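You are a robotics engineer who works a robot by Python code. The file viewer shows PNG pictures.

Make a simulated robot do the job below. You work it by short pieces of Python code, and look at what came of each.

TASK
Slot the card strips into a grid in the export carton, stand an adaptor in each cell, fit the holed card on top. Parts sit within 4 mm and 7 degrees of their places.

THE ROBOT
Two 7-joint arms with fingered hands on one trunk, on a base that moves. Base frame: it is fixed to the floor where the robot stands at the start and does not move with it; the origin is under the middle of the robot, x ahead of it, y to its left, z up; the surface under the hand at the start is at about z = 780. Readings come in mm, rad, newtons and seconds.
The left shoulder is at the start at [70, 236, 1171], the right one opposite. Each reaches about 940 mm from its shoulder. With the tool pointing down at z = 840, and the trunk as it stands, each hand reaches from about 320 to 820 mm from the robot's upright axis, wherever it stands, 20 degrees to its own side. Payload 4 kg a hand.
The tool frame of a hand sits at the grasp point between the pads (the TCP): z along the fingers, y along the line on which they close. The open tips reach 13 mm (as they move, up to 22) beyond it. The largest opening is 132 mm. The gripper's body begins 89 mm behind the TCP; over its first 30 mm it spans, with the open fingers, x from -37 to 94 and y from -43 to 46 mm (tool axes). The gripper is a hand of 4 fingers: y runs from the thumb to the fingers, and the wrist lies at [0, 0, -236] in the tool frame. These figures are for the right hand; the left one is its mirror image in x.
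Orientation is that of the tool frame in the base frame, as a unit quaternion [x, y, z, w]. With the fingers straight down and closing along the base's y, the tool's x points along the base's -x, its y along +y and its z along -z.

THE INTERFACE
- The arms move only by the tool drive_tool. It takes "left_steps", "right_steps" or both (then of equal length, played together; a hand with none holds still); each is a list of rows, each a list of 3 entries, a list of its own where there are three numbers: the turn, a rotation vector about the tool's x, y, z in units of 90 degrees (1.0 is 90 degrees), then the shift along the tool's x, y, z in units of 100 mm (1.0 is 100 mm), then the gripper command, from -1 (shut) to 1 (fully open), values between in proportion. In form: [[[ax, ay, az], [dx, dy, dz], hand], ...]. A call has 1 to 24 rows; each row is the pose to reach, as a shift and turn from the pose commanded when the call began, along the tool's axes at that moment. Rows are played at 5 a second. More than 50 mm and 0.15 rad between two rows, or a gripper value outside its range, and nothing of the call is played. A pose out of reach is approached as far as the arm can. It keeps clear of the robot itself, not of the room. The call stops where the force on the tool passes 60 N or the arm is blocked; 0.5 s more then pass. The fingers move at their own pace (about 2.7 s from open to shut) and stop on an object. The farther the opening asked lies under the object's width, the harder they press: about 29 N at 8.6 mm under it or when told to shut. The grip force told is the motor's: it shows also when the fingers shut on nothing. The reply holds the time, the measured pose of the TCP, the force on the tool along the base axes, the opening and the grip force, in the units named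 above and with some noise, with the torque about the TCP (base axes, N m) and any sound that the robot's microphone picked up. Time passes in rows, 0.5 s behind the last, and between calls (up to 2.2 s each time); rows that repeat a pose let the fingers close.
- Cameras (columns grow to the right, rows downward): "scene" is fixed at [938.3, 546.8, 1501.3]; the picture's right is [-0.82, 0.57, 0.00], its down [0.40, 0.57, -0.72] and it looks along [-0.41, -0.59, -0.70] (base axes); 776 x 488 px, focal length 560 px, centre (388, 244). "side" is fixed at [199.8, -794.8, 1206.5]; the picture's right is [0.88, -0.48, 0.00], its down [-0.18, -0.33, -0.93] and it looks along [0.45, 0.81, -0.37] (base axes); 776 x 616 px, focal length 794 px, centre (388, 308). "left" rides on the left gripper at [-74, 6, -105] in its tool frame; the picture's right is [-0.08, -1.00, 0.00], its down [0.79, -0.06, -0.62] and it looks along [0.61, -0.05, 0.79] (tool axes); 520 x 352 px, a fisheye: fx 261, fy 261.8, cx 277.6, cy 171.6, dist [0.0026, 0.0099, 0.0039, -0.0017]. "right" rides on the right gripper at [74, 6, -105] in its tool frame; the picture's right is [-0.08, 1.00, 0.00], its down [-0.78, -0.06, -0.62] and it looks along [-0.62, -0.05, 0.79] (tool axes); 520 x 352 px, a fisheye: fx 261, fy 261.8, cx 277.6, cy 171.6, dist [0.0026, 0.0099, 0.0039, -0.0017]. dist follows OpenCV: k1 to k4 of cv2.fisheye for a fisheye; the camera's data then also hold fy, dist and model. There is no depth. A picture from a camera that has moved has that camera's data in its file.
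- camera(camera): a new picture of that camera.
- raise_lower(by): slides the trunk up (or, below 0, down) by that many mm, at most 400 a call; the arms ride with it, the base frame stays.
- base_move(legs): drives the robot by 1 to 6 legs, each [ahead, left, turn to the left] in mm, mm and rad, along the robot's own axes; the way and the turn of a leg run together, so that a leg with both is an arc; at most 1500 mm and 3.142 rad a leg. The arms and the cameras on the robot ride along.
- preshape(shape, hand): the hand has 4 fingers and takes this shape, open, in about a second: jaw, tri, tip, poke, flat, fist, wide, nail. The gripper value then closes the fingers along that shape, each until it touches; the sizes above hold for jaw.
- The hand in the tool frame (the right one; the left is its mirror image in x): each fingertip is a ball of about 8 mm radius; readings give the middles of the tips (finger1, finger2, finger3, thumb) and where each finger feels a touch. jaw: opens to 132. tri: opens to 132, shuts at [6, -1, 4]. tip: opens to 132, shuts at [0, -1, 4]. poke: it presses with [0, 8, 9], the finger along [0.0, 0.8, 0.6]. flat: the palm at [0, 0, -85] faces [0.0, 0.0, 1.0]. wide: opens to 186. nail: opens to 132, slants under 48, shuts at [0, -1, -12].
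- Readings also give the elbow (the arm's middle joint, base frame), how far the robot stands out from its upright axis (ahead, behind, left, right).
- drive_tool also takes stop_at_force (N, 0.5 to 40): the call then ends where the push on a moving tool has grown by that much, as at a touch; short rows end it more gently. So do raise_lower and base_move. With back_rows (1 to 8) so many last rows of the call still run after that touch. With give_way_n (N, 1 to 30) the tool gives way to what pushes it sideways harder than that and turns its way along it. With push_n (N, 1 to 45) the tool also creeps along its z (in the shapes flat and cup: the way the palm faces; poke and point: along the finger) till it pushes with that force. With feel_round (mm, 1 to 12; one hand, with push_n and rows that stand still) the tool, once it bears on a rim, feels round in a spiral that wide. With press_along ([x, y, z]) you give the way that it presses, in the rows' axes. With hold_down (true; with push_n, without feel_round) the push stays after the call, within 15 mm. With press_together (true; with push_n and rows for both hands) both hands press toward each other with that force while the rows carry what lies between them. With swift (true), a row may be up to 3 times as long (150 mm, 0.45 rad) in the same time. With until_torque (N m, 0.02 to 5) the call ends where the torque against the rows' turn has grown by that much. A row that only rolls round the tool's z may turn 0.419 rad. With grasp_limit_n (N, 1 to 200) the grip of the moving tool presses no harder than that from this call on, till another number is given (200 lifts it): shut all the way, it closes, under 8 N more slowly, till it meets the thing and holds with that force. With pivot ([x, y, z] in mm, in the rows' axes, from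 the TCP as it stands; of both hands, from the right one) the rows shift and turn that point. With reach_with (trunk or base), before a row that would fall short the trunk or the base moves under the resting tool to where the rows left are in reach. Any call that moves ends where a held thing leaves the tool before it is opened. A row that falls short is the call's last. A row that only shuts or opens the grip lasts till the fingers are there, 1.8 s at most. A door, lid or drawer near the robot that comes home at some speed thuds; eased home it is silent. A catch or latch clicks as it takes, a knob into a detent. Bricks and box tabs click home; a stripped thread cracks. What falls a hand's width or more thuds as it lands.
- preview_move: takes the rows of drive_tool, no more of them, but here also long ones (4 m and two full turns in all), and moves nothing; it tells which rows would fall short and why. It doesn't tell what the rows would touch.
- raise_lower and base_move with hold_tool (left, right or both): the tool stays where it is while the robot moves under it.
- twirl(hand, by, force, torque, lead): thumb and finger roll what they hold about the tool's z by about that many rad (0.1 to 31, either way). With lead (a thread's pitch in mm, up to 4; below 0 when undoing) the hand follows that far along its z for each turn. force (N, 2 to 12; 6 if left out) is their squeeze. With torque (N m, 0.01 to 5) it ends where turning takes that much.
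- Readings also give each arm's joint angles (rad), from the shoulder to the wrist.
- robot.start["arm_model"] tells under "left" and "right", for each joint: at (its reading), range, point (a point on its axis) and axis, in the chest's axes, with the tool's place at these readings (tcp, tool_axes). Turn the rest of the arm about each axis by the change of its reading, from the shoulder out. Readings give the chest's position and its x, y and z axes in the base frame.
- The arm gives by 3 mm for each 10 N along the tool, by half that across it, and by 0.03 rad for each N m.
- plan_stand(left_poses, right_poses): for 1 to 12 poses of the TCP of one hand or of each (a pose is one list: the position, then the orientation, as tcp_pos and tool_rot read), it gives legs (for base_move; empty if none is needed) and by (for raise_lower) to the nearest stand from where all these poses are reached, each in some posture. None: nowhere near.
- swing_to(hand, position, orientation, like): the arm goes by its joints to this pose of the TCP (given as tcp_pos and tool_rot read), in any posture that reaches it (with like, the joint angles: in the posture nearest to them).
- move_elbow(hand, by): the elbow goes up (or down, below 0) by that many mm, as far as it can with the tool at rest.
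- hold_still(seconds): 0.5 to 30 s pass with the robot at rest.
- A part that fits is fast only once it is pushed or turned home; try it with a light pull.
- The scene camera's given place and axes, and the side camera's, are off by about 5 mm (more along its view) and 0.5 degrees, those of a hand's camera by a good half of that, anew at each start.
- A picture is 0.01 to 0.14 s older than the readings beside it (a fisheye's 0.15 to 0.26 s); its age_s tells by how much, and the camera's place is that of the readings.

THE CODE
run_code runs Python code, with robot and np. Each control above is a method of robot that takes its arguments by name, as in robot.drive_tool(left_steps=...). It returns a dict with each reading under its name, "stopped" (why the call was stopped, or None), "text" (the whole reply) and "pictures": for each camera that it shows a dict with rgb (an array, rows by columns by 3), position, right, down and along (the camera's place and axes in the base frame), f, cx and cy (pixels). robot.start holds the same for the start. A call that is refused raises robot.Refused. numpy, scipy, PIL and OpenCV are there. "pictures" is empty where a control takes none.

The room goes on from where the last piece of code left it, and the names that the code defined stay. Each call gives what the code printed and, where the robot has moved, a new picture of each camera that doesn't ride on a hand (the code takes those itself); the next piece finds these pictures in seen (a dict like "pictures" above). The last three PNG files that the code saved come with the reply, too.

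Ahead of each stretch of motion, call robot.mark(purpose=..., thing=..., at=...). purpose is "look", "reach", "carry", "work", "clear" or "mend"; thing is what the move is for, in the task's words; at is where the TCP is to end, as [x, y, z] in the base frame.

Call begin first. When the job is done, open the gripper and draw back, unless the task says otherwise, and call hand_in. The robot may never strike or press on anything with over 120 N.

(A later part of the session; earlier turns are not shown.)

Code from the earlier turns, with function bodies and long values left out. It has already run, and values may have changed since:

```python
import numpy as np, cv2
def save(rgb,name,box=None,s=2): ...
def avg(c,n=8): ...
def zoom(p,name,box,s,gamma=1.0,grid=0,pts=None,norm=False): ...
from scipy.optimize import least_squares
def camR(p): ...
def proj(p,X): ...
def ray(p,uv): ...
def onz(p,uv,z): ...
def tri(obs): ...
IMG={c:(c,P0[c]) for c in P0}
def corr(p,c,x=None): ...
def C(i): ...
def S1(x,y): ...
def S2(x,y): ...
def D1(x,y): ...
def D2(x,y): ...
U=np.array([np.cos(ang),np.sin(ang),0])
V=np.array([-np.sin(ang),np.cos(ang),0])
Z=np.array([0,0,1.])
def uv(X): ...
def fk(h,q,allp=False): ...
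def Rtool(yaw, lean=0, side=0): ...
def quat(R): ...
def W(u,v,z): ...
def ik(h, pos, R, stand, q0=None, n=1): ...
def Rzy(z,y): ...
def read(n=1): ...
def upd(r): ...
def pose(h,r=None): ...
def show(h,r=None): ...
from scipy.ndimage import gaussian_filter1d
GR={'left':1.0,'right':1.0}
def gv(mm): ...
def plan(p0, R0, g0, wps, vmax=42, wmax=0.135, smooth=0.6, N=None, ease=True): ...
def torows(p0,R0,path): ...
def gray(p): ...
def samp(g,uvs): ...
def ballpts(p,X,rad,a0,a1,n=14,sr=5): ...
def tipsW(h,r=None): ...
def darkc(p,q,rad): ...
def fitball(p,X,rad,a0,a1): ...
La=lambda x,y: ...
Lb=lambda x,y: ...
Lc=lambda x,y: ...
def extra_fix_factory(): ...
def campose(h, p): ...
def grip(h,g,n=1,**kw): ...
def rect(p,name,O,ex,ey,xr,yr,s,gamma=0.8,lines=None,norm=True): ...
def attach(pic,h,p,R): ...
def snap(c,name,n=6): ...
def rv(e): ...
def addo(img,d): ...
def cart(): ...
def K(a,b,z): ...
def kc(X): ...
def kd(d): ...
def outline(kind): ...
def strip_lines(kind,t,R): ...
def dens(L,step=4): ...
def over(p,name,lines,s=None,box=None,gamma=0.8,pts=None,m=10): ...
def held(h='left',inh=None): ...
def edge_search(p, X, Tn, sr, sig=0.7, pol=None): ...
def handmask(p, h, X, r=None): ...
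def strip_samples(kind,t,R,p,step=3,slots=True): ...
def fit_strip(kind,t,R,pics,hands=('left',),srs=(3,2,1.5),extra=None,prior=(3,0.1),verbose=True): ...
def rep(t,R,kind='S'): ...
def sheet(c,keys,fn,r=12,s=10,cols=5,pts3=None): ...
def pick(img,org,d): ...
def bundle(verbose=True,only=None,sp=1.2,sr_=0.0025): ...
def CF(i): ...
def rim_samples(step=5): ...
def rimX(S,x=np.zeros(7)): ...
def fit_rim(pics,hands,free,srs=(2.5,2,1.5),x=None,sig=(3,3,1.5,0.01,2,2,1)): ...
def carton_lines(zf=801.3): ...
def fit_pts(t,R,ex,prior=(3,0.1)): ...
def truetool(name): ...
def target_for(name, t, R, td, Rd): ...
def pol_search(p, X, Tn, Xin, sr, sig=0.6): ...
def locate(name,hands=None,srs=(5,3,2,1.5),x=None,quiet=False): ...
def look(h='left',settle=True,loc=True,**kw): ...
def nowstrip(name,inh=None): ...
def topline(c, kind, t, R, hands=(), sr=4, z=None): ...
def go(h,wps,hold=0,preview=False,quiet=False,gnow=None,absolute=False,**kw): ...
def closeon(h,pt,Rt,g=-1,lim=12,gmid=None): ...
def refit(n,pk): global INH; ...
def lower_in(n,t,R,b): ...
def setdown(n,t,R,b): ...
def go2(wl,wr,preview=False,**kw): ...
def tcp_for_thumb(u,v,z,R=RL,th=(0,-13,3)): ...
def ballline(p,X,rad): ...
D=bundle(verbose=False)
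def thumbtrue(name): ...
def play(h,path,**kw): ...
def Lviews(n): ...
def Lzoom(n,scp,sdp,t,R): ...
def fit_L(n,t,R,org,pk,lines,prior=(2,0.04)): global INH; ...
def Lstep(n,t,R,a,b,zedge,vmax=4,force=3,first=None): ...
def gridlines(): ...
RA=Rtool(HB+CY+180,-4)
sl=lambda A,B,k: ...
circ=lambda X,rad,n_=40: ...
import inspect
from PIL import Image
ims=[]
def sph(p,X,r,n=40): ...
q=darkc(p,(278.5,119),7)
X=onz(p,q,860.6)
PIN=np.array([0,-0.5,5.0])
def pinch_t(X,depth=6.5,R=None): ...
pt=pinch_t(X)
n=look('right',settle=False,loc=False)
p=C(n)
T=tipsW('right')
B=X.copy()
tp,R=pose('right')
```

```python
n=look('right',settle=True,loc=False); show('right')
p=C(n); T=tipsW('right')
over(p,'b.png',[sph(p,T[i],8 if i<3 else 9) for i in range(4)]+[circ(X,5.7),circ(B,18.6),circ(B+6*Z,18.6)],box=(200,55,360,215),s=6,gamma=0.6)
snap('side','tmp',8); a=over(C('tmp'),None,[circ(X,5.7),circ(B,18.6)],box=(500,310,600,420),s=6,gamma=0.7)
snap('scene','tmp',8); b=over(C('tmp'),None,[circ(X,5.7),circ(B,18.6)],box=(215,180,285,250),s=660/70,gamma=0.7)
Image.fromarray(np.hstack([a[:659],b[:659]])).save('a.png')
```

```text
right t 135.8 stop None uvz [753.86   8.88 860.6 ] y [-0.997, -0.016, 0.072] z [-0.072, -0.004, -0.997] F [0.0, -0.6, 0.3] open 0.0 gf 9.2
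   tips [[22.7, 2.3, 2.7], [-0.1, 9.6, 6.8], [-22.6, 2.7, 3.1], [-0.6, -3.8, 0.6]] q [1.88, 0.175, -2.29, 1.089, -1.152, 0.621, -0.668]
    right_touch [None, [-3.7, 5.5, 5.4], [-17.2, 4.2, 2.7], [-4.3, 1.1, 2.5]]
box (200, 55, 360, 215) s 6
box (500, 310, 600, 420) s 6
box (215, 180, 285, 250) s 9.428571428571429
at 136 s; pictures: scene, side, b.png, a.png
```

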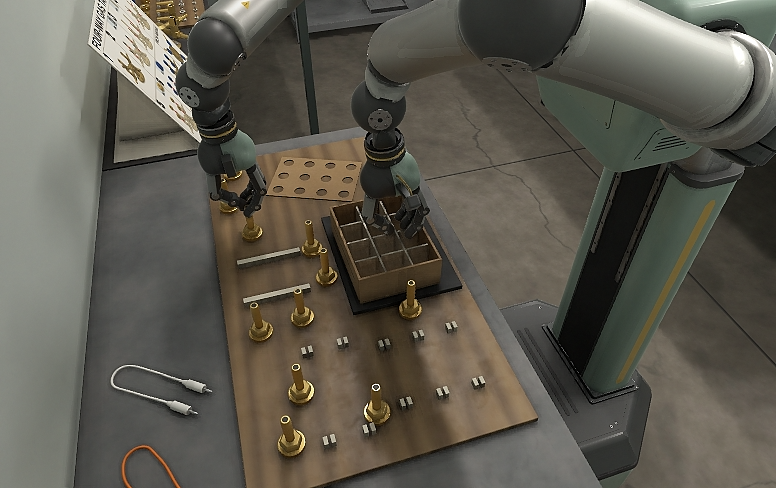

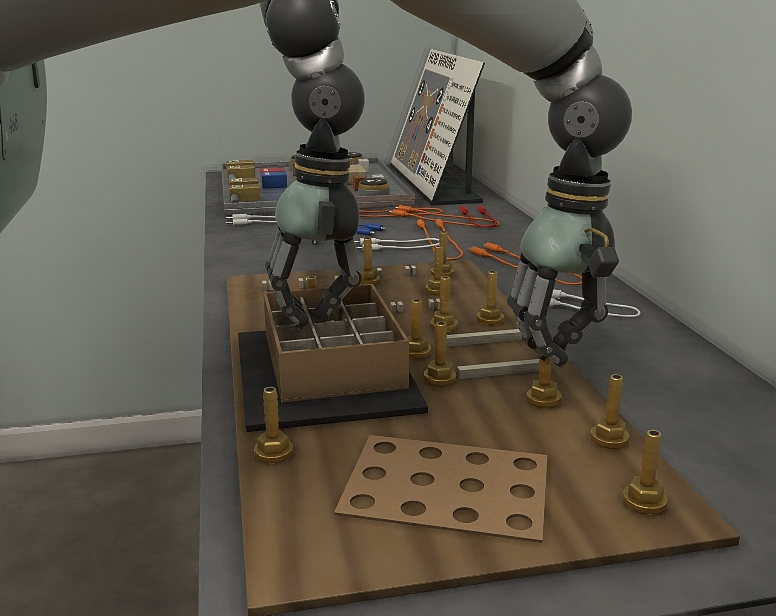

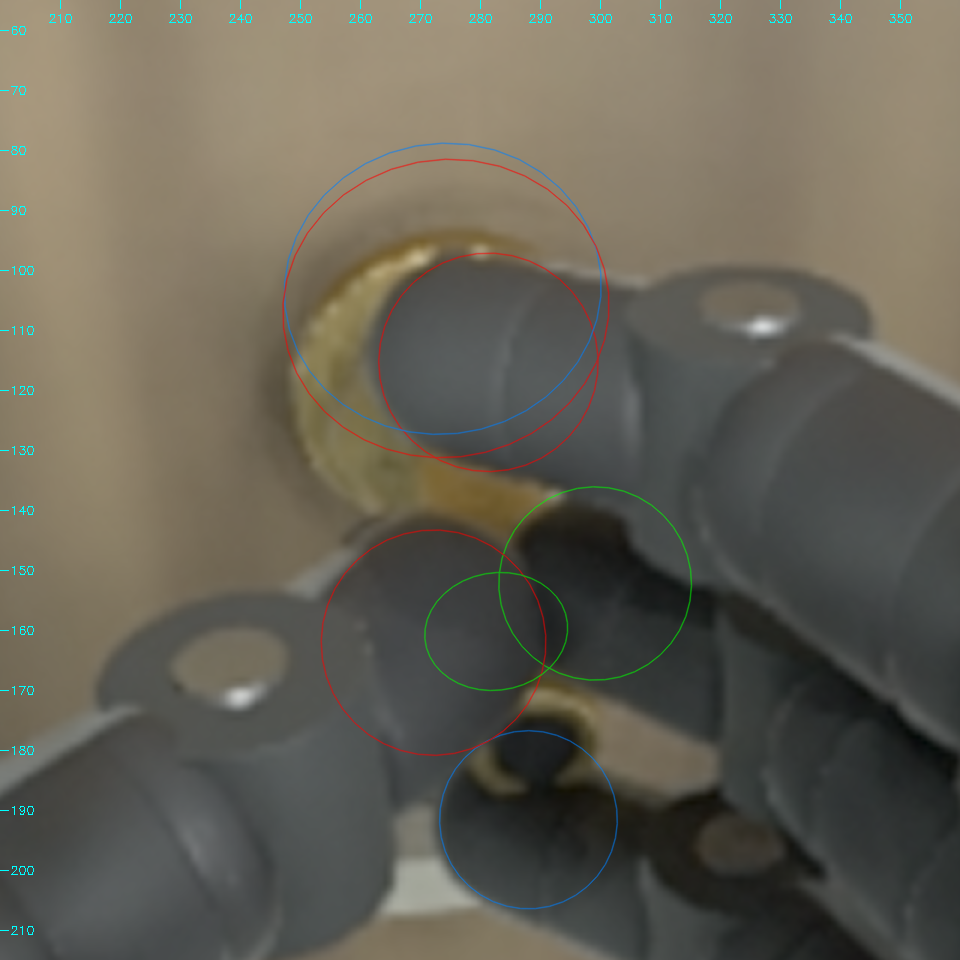

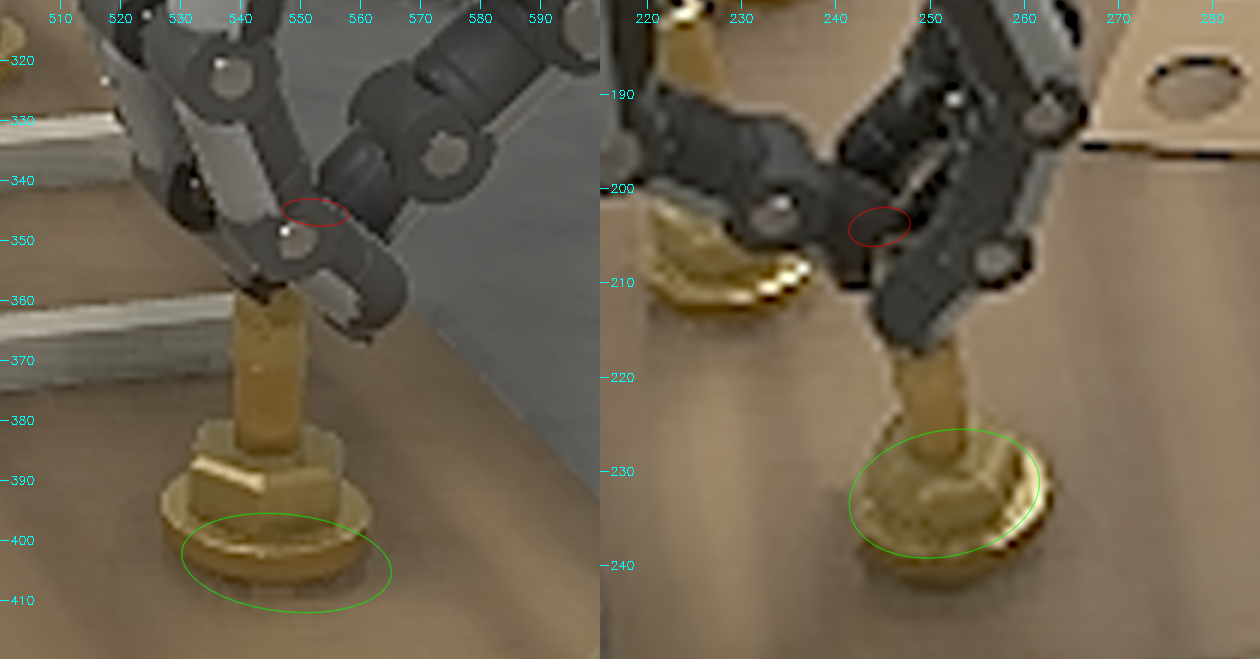

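```python
p0,R0=pose('right')
robot.mark(purpose='carry',thing='adaptor',at=(p0+9*Z).round(1).tolist())
snap('side','sd48',8); snap('scene','sc48',8)
play('right',[(p0+4*Z,R0,-1),(p0+9*Z,R0,-1)])
ns=[]
for i in range(2):
    n=look('right',settle=True,loc=False); show('right'); snap('side','sd_'+n,8); ns.append(n)
ims=[zoom(C(n),None,(235,75,335,205),4.5,0.6,10) for n in ['r48']+ns]
ims2=[zoom(C(n),None,(510,320,585,415),6,0.7,10) for n in ['sd48']+['sd_'+n for n in ns]]
Image.fromarray(np.vstack([np.hstack(ims),np.hstack(ims2)])).save('a.png')
```

```text
right t 136.7 stop None uvz [751.68   7.47 868.2 ] y [-0.997, -0.014, 0.071] z [-0.071, -0.003, -0.997] F [0.4, 0.8, -0.8] open 0.0 gf 13.0
   tips [[23.0, 0.6, 2.3], [-0.1, 9.6, 6.8], [-22.6, 2.7, 3.1], [-0.6, -3.8, 0.6]] q [1.897, 0.18, -2.286, 1.101, -1.164, 0.627, -0.67]
    right_touch [None, [-2.9, 4.6, 5.5], [-17.0, 3.3, 4.4], [-3.0, 2.2, 3.5]]
right t 137.2 stop None uvz [751.78   7.5  868.  ] y [-0.997, -0.014, 0.072] z [-0.072, -0.004, -0.997] F [-0.3, 0.8, 0.3] open 0.0 gf 14.5
   tips [[23.2, -0.7, 1.8], [-0.1, 9.7, 6.0], [-23.3, -0.9, 3.5], [0.3, -1.4, 0.8]] q [1.897, 0.18, -2.286, 1.101, -1.164, 0.627, -0.67]
right t 137.7 stop None uvz [751.69   7.79 868.5 ] y [-0.997, -0.016, 0.072] z [-0.072, -0.004, -0.997] F [-0.8, 0.0, 1.3] open 0.0 gf 14.1
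   tips [[23.4, -2.2, 2.4], [0.3, 10.6, 7.5], [-22.5, -2.4, 2.0], [-0.2, -1.4, 0.9]] q [1.897, 0.18, -2.286, 1.1, -1.164, 0.627, -0.67]
    right_touch [None, None, [-18.2, -4.6, 11.6], None]
at 139 s; pictures: scene, side, a.png
```

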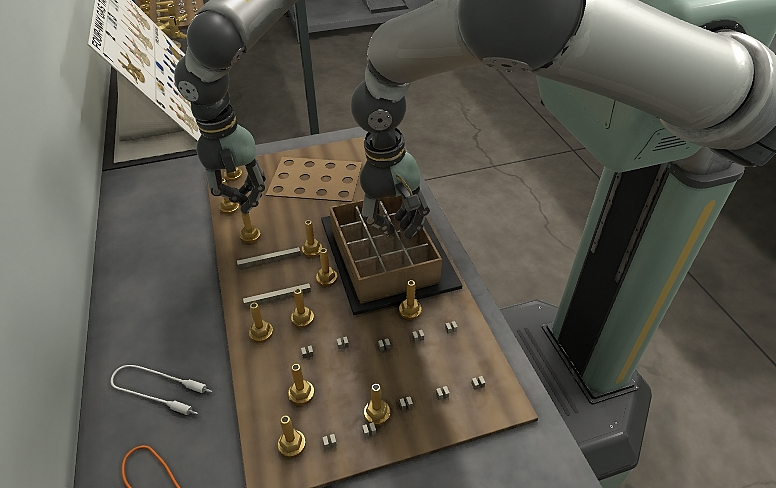

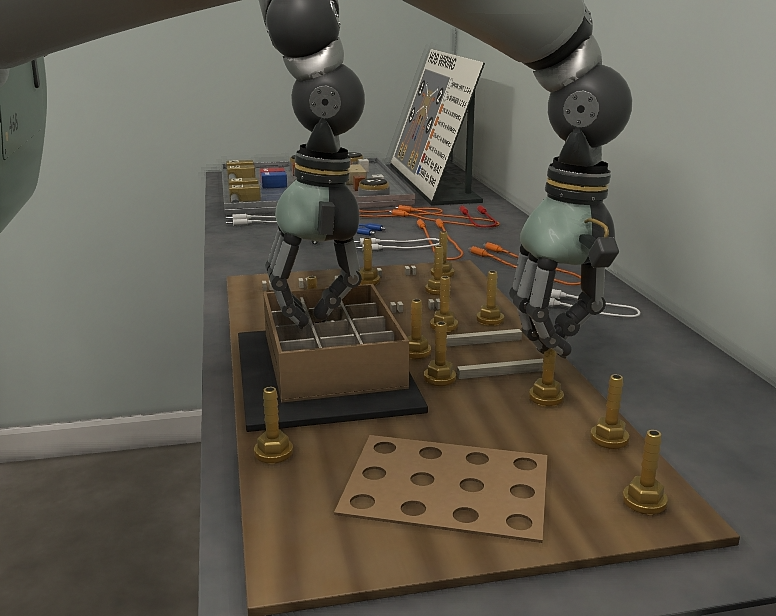

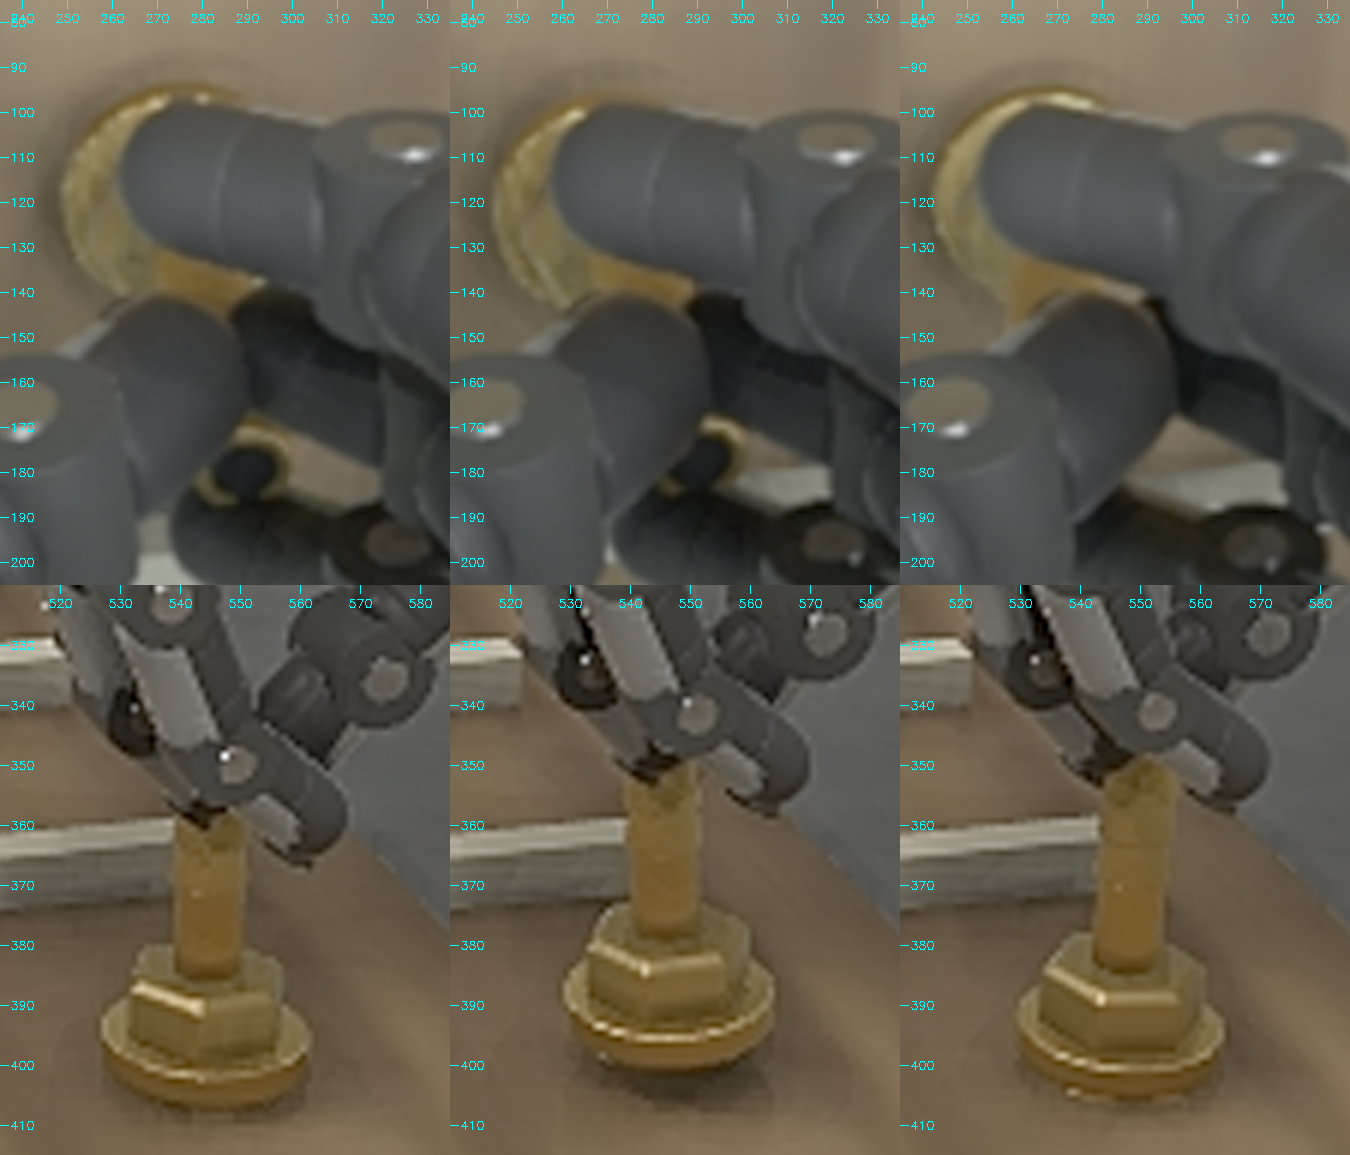

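```python
p0,R0=pose('right')
robot.mark(purpose='mend',thing='adaptor',at=(p0+16*Z).round(1).tolist())
play('right',[(p0+8*Z,R0,-1),(p0+16*Z,R0,gv(15))])
r=upd(robot.preshape(shape='tip',hand='right')); GR['right']=1; show('right')
n=look('right',settle=False,loc=False); snap('side','sd_'+n,8); snap('scene','sc_'+n,8)
X0=W(752,19,860.6)
a=zoom(C(n),None,(200,55,360,215),4,0.6,10,proj(C(n),X0))
b=zoom(C('sd_'+n),None,(510,325,590,415),640/90,0.7,10,proj(C('sd_'+n),X0))
Image.fromarray(np.hstack([a[:639],b[:639]])).save('a.png')
```

```text
right t 140.0 stop None uvz [751.03   7.89 885.2 ] y [-0.997, -0.014, 0.071] z [-0.071, -0.003, -0.997] F [0.0, 0.1, -0.5] open 11.0 gf 0.1
   tips [[23.1, 13.2, 5.3], [0.6, 14.0, 4.7], [-23.2, 14.6, 5.2], [0.6, -14.0, 3.3]] q [1.925, 0.18, -2.281, 1.108, -1.187, 0.644, -0.675]
right t 140.9 stop None uvz [751.06   7.8  884.9 ] y [-0.997, -0.016, 0.072] z [-0.072, -0.004, -0.997] F [0.0, -0.4, 0.1] open 131.9 gf 0.1
   tips [[23.4, 95.2, -6.0], [0.0, 72.6, 6.7], [-23.5, 97.4, -6.8], [0.0, -70.7, 4.9]] q [1.925, 0.18, -2.281, 1.108, -1.187, 0.644, -0.675]
at 141 s; pictures: scene, side, a.png
```

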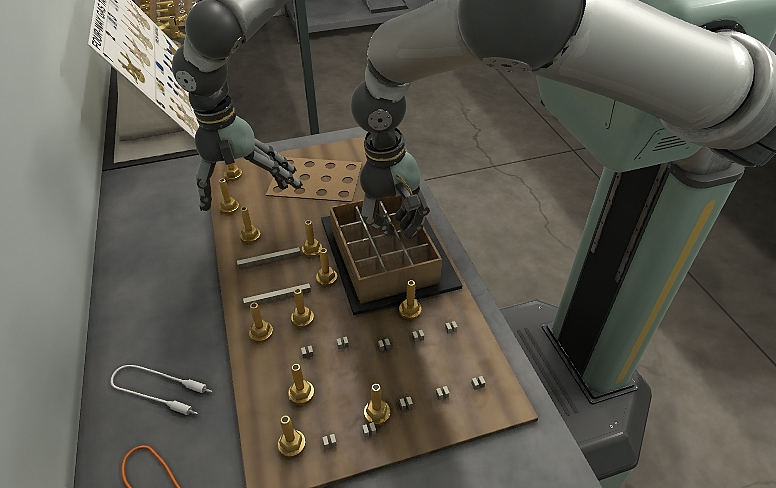

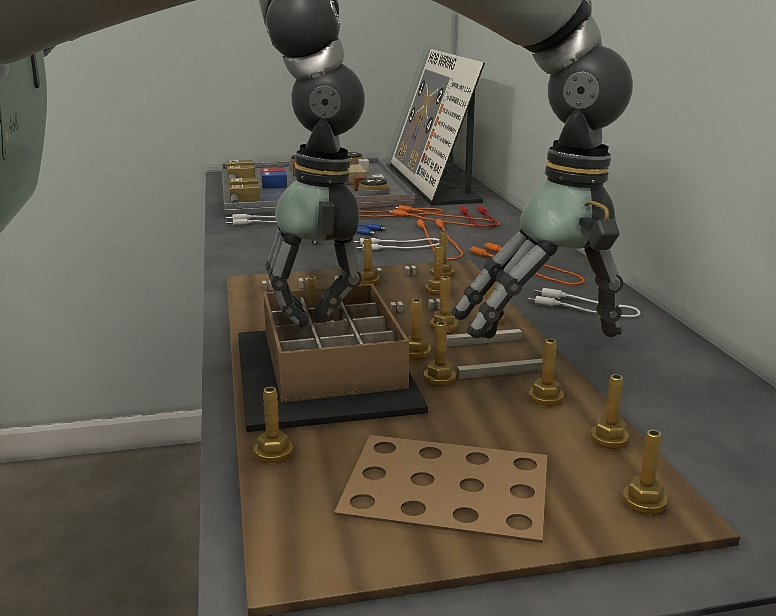

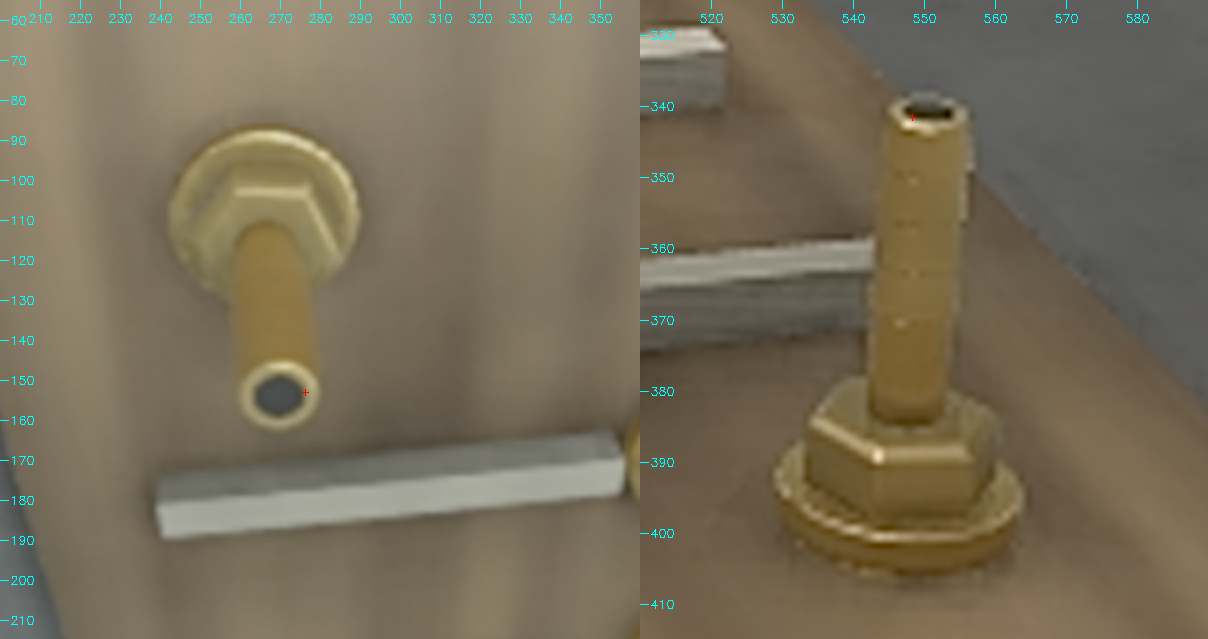

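```python
AD=dict(rf=18.6,h=69.0,hf=5.3,rs=6.25,rh=3.8)
def yel(p):
    if 'yel' not in p:
        a=np.asarray(p['rgb'],float); p['yel']=((a[...,0]+a[...,1])/2-a[...,2])/(a.mean(2)+12)
    return p['yel']
def adaxis(t):  # t: tilt as (du,dv) of the up axis
    a=Z+t[0]*U+t[1]*V; return a/np.linalg.norm(a)
def adsil(p,X,ax,nf=48):
    # silhouette points, tangents, inward points, kind
    e1=np.cross(V,ax); e1/=np.linalg.norm(e1); e2=np.cross(ax,e1); B=X-AD['h']*ax; P=[];T=[];I=[];Kd=[]
    c=p['position']
    for th in np.arange(nf)*2*np.pi/nf:
        d=np.cos(th)*e1+np.sin(th)*e2; facing=(c-(B+AD['rf']*d))@d>0
        Q=B+AD['rf']*d+(0.5 if facing else AD['hf'])*ax
        P.append(Q);T.append(np.cross(ax,d));I.append(Q-3*d);Kd.append(0 if facing else 1)
    for s in np.arange(3,48,2.0):
        Q=X-s*ax; w=c-Q; w-=ax*(w@ax); L=np.linalg.norm(w); w/=L; l=np.cross(ax,w)
        for sg in(1,-1):
            d=w*AD['rs']/L+sg*l*np.sqrt(1-(AD['rs']/L)**2); P.append(Q+AD['rs']*d);T.append(ax);I.append(Q);Kd.append(2)
    return np.array(P),np.array(T),np.array(I),np.array(Kd)
def tipmask(p,h,X,r,extra=0.0):
    tp,R=pose(h,r); tips=np.array(r[h+'_fingertips']); cs=[];rad=[]
    for i,t in enumerate(tips):
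        if i<3 and t[1]>60: continue
        a,b=(t+[0,17.8,-11.5],t+[0,33,-42]) if i<3 else (t+[0,-11.7,-15],t+[0,-34,-40])
        for u_,v_ in((t,a),(a,b)):
            for k in np.linspace(0,1,6): cs.append(u_+(v_-u_)*k); rad.append((9.3 if i<3 else 10.8)+extra)
    cs=tp+np.array(cs)@R.T; d=X-p['position']; d/=np.linalg.norm(d,axis=1)[:,None]; e=cs-p['position']; al=d@e.T
    return (np.sqrt(np.maximum((e**2).sum(1)[None]-al**2,0))<np.array(rad)[None]).any(1)
def advis(p,X,ax,P,Kd):
    c=p['position']; d=P-c; d/=np.linalg.norm(d,axis=1)[:,None]; B=X-AD['h']*ax; vis=np.ones(len(P),bool)
    def radial(hh):
        t=((B+hh*ax-c)@ax)/(d@ax); return np.linalg.norm(c+d*t[:,None]-(B+hh*ax),axis=1)
    for hh in np.arange(20,69.1,3): vis&=~((Kd<2)&(radial(hh)<8))
    for hh in (8,12,16): vis&=~((Kd==1)&(radial(hh)<16.5))
    for hh,rr in((5,20.5),(16,17)): vis&=~((Kd==2)&(radial(hh)<rr))
    return vis
def ysearch(p,P,T,I,sr,sig=0.8):
    g=yel(p); q=proj(p,P); tq=proj(p,P+T*0.5)-q; tq/=np.linalg.norm(tq,axis=1)[:,None]; n=np.stack([-tq[:,1],tq[:,0]],1)
    n*=np.sign(((proj(p,I)-q)*n).sum(1))[:,None]; t=np.arange(-sr-2.5,sr+2.51,0.1)
    pr=sum(samp(g,q[:,None,:]+t[None,:,None]*n[:,None,:]+k*tq[:,None,:]) for k in(-1,0,1))/3
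    G=gaussian_filter1d(pr,sig*10,axis=1,order=1,mode='nearest')*10; m=np.abs(t)<=sr; Gm=G[:,m]; k=Gm.argmax(1)
    return q+t[m][k][:,None]*n,n,Gm.max(1)*((k>0)&(k<m.sum()-1))
def findtop(p,X,sr=10):
    # dark hole inside a bright yellow ring
    g=gray(p); y=yel(p); q0=proj(p,X)[0]; ring=proj(p,circ(X,4.8,25)[:-1])-q0; inn=np.vstack([proj(p,circ(X,2.3,13)[:-1])-q0,[[0,0]]])
    xs,ys=np.meshgrid(np.arange(-sr,sr+.01,0.25),np.arange(-sr,sr+.01,0.25)); c=q0+np.stack([xs.ravel(),ys.ravel()],1)
    lg=np.log(g+8)+1.5*y
    sc=samp(lg,c[:,None]+ring[None]).mean(1)-samp(lg,c[:,None]+inn[None]).mean(1); k=sc.argmax()
    return c[k],sc[k]
def fitad(name,X0,p=None,sz=1.0,st=0.003,t0=(0,0),sr0=10,fn=None,quiet=False,s=5):
    c,raw=IMG[name]; p=p or C(name); p['yel']=yel(raw); r=raw['reading']
    qt,sc=findtop(p,X0,sr0); X=onz(p,qt,X0[2])
    Ph=circ(X,AD['rh'],17)[:-1]
    x=np.concatenate([X,t0]).astype(float)
    for sr in (5,3,2,1.5):
        ax=adaxis(x[3:]); P,T,I,Kd=adsil(p,x[:3],ax); vis=advis(p,x[:3],ax,P,Kd)&~tipmask(p,c,P,r)
        q,n,s_=ysearch(p,P,T,I,sr); ok=vis&(s_>0.025)
        Ph=circ(x[:3],AD['rh'],17)[:-1]; Th=np.cross(Z,Ph-x[:3]); qh,nh,sh=pol_search(p,Ph,Th/AD['rh'],x[:3]+(Ph-x[:3])*1.3,1.6); okh=(sh>2)&~tipmask(p,c,Ph,r,-1.0)
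        def f(y):
            P_=adsil(p,y[:3],adaxis(y[3:]))[0]; e=((proj(p,P_)-q)*n).sum(1); eh=((proj(p,circ(y[:3],AD['rh'],17)[:-1])-qh)*nh).sum(1)
            return np.concatenate([[(y[2]-X0[2])/sz],(y[3:]-t0)/st,e[ok]/0.8,eh[okh]/0.5])
        sol=least_squares(f,x,loss='soft_l1',x_scale=[1,1,1,.02,.02]); x=sol.x
    ax=adaxis(x[3:]); P=adsil(p,x[:3],ax)[0]; e=((proj(p,P)-q)*n).sum(1); eh=((proj(p,circ(x[:3],AD['rh'],17)[:-1])-qh)*nh).sum(1)
    tp,R=raw['tool']; pc=C(name); G=camR(pc).T@camR(p); Xt=R.T@(pc['position']+G@(x[:3]-p['position'])-tp); at=R.T@G@ax
    tips=np.array(r[c+'_fingertips']); mid=(tips[1]+tips[3])/2; k=(Xt[2]-mid[2])/at[2]; Sp=Xt-k*at
    if not quiet: print(name,'top',uv(x[:3]).round(1),'tilt',np.degrees(x[3:]).round(1),'| tool: top',Xt.round(1),'at pinch',Sp.round(1),'depth %.1f'%k,'| n',[int((ok&(Kd==j)).sum()) for j in range(3)],okh.sum(),'bias',[round(float(np.median(e[ok&(Kd==j)])),2) if (ok&(Kd==j)).any() else None for j in range(3)],round(float(np.median(eh[okh])),2) if okh.any() else None,'sc %.2f'%sc)
    res=dict(X=x[:3],ax=ax,B=x[:3]-AD['h']*ax,Xt=Xt,at=at,Sp=Sp,depth=k,t=x[3:],p=p)
    if fn is not None:
        qq=proj(p,np.vstack([P,x[:3]])); box=(int(qq[:,0].mean())-45,int(qq[:,1].min())-12,int(qq[:,0].mean())+45,int(qq[:,1].min())+108)
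        im=zoom(p,None,box,s,0.6,10)
        for a in np.vstack([proj(p,P[ok]),proj(p,circ(x[:3],AD['rh'],17))]): cv2.circle(im,tuple(np.round((a-box[:2])*s-0.5).astype(int).tolist()),1,(255,0,0),-1)
        res['im']=im
        if fn: Image.fromarray(im).save(fn)
    return res
ims=[]
for nm,X0 in (('r_b',D['A3']),(n,W(756,19,860.6)),('r47',D['A3'])):
    for sz in(0.1,30): f_=fitad(nm,X0,sz=sz,fn='',st=0.003 if nm!='r47' else 0.1)
    ims.append(f_['im'])
Image.fromarray(np.hstack(ims)).save('a.png'); print(n)
```

```text
r_b top [752.6   8.4 860.6] tilt [-0.1 -0.1] | tool: top [-0.1 -0.6 45.1] at pinch [0.1 2.4 5.8] depth -39.4 | n [15, 10, 16] 16 bias [-0.2, -0.17, 0.12] -0.03 sc 1.53
r_b top [752.6   9.2 858.8] tilt [-0.5 -0. ] | tool: top [-0.9 -0.6 46.8] at pinch [-0.8  2.7  5.8] depth -41.2 | n [12, 11, 16] 16 bias [-0.15, -0.29, 0.21] -0.1 sc 1.53
r51 top [755.7  19.3 860.6] tilt [-0.  -0.2] | tool: top [-11.5  -6.5  23.9] at pinch [-11.4  -5.2   5.8] depth -18.1 | n [20, 4, 22] 16 bias [-0.13, 0.67, 0.03] 0.05 sc 1.58
r51 top [755.7  19.7 860. ] tilt [-0.  -0.1] | tool: top [-11.9  -6.6  24.5] at pinch [-11.8  -5.2   5.8] depth -18.7 | n [20, 4, 22] 16 bias [-0.05, 0.7, 0.05] 0.04 sc 1.58
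r47 top [751.8  13.2 860.6] tilt [-1.6  1.1] | tool: top [-4.4  1.8 -0.1] at pinch [-4.4  1.5  3.1] depth 3.2 | n [20, 1, 0] 2 bias [-0.12, -0.32, None] 0.01 sc 1.64
r47 top [752.6   4.5 871.6] tilt [-1.3 -3.6] | tool: top [  4.3   2.  -11.1] at pinch [3.4 0.6 3.1] depth 14.2 | n [17, 4, 0] 2 bias [-0.05, -0.13, None] 0.01 sc 1.64
r51
at 141 s; pictures: a.png
```

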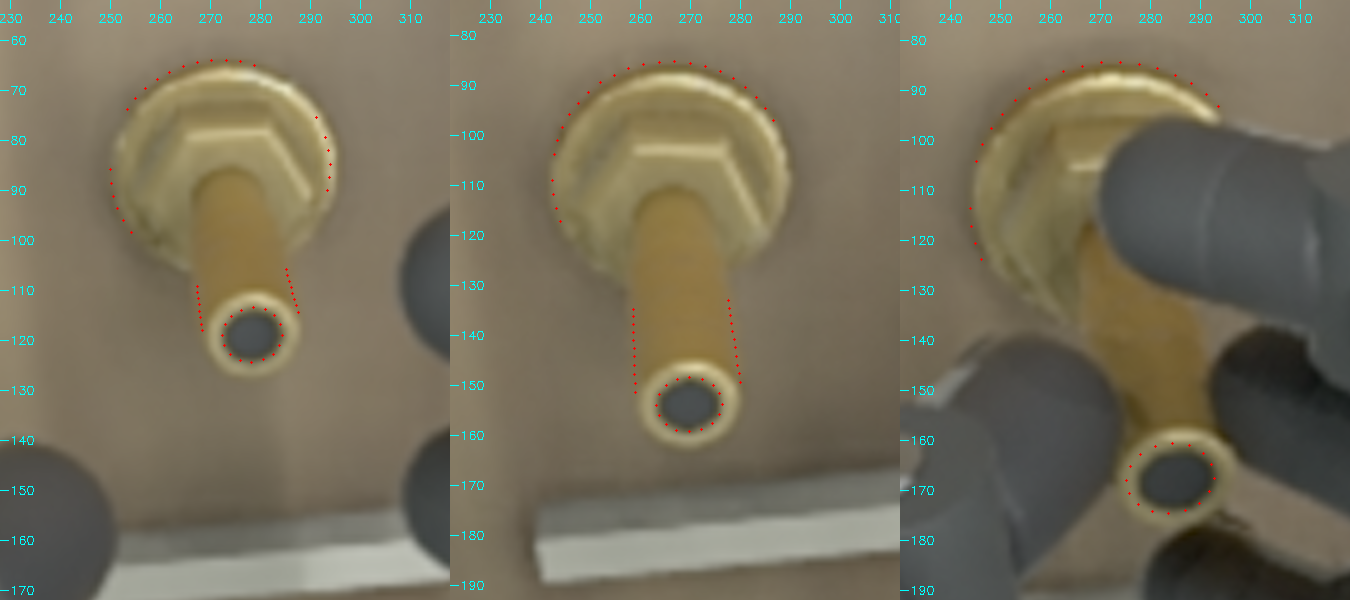

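```python
src=inspect.getsource(fitad).replace("okh=(sh>2)&~tipmask(p,c,Ph,r,-1.0)","okh=(sh>2)")
exec(src)
X=W(755.7,19.4,860.6); pt=pinch_t(X,13)
robot.mark(purpose='mend',thing='adaptor',at=pt.round(1).tolist())
go('right',[(pt+26*Z,RA,gv(55)),(pt,RA,gv(22))],N=9,hold=1)
n=look('right',loc=False); show('right')
f_=fitad(n,X,fn='a.png',s=8)
```

```text
right t 143.4 stop None uvz [756.47  20.69 852.  ] y [-0.997, -0.016, 0.072] z [-0.072, -0.004, -0.997] F [0.3, -1.5, -0.7] open 25.8 gf 0.1
   tips [[23.4, 102.1, -11.8], [-0.3, 14.8, 3.3], [-23.3, 101.3, -11.0], [0.6, -26.4, 3.4]] q [1.857, 0.141, -2.288, 1.049, -1.152, 0.625, -0.667]
   err [ 0.92  1.29 -0.62] [-0.19  0.15 -0.06] vs cmd [-1.42  1.64 -0.39]
right t 143.9 stop None uvz [756.37  20.66 852.1 ] y [-0.997, -0.016, 0.072] z [-0.072, -0.004, -0.997] F [0.0, -0.2, 0.2] open 22.9 gf 0.1
   tips [[22.9, 102.1, -11.0], [-0.3, 17.6, 4.3], [-24.2, 102.2, -11.8], [-0.5, -20.8, 3.0]] q [1.857, 0.141, -2.288, 1.049, -1.152, 0.625, -0.667]
r52 top [755.6  21.6 859.7] tilt [ 0.2 -0.2] | tool: top [-0.9  1.4 -7.5] at pinch [-1.   0.6  3.6] depth 11.2 | n [19, 7, 24] 16 bias [-0.18, 1.1, 0.11] -0.06 sc 1.67
at 144 s; pictures: scene, side, a.png
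```

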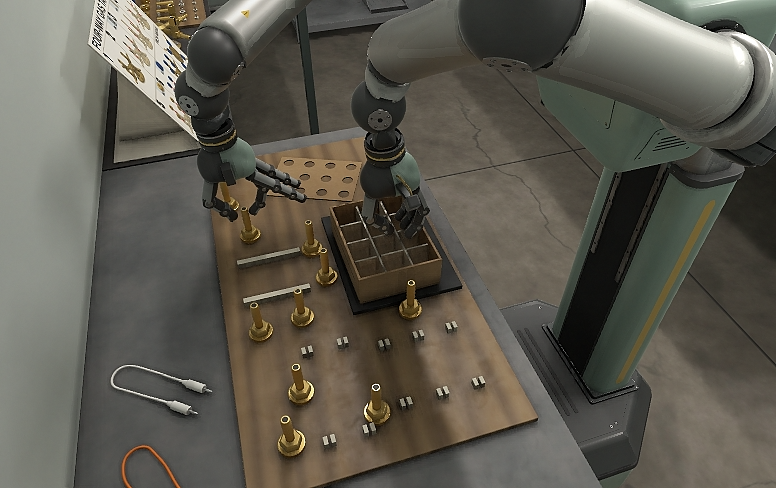

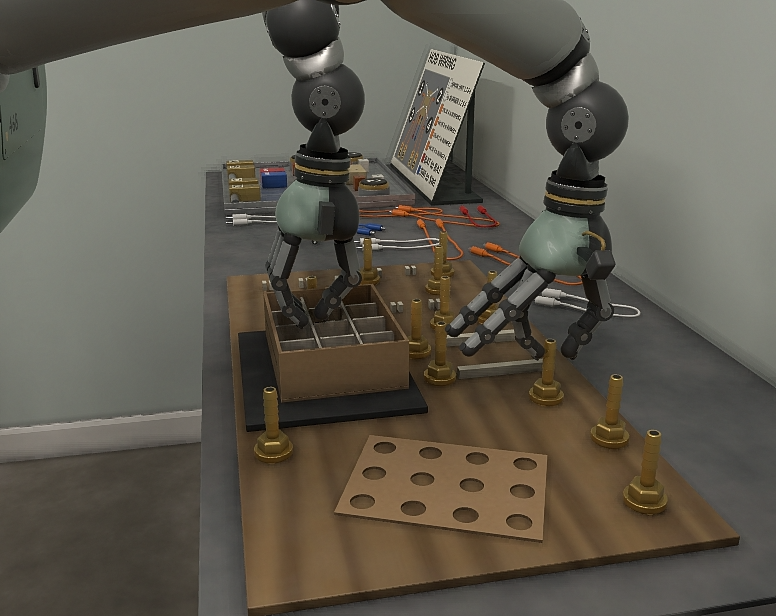

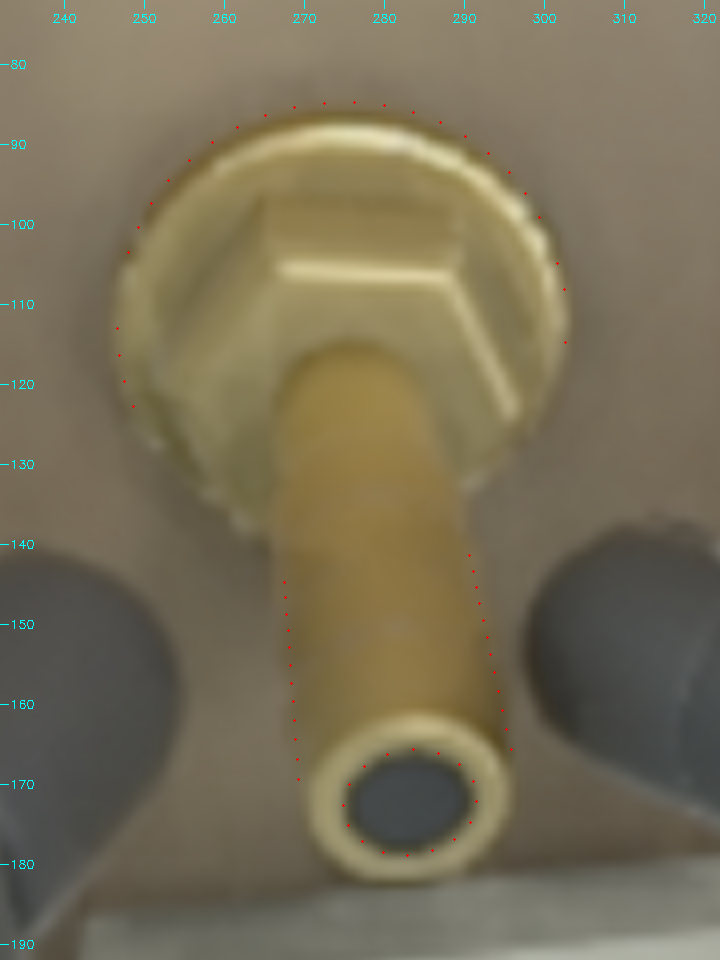

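```python
grip('right',-1,1,grasp_limit_n=6)
ims=[f_['im'][:, :][::2,::2]]
for i in range(2):
    n=look('right',loc=False); show('right')
    f_=fitad(n,f_['X'],fn='',s=4,st=0.1,sz=0.2); ims.append(f_['im'])
Image.fromarray(np.hstack(ims)).save('a.png')
```

```text
right t 145.4 stop None uvz [756.28  20.63 852.  ] y [-0.997, -0.016, 0.072] z [-0.072, -0.004, -0.997] F [-0.3, -0.4, 0.1] open 9.9 gf 6.0
   tips [[22.8, 87.4, -1.1], [-0.2, 12.0, 4.8], [-23.0, 88.1, -1.1], [0.0, -13.8, 2.9]] q [1.857, 0.141, -2.288, 1.049, -1.152, 0.625, -0.667]
    right_touch [None, [-0.8, 6.9, 3.7], None, [-1.7, -6.9, 4.0]]
right t 145.9 stop None uvz [756.31  20.54 852.1 ] y [-0.997, -0.016, 0.072] z [-0.072, -0.004, -0.997] F [-0.1, -0.5, -0.7] open 9.7 gf 5.8
   tips [[23.2, 84.7, 1.0], [-0.2, 12.0, 4.8], [-23.5, 84.0, 1.6], [0.0, -13.8, 2.9]] q [1.857, 0.141, -2.288, 1.047, -1.152, 0.627, -0.668]
    right_touch [None, [-1.4, 5.9, 4.9], None, [-1.9, -7.2, 4.7]]
r53 top [756.2  21.8 859.7] tilt [ 0.4 -0.1] | tool: top [-1.2  0.6 -7.6] at pinch [-1.3 -0.1  3.8] depth 11.5 | n [19, 4, 1] 16 bias [0.02, -0.77, 0.37] -0.1 sc 1.66
right t 146.4 stop None uvz [756.31  20.54 852.1 ] y [-0.997, -0.016, 0.072] z [-0.072, -0.004, -0.997] F [-1.0, -0.7, 0.2] open 9.7 gf 5.7
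   tips [[23.2, 84.7, 1.0], [-0.2, 12.0, 4.8], [-23.5, 84.0, 1.6], [0.0, -13.8, 2.9]] q [1.857, 0.141, -2.288, 1.047, -1.152, 0.627, -0.668]
    right_touch [None, [-1.5, 6.7, 4.7], None, [-1.7, -7.1, 3.8]]
r54 top [756.3  21.7 859.8] tilt [ 0.4 -0.1] | tool: top [-1.2  0.6 -7.6] at pinch [-1.2 -0.2  3.8] depth 11.5 | n [19, 3, 1] 16 bias [-0.03, 0.82, 0.33] -0.1 sc 1.67
at 146 s; pictures: scene, side, a.png
```

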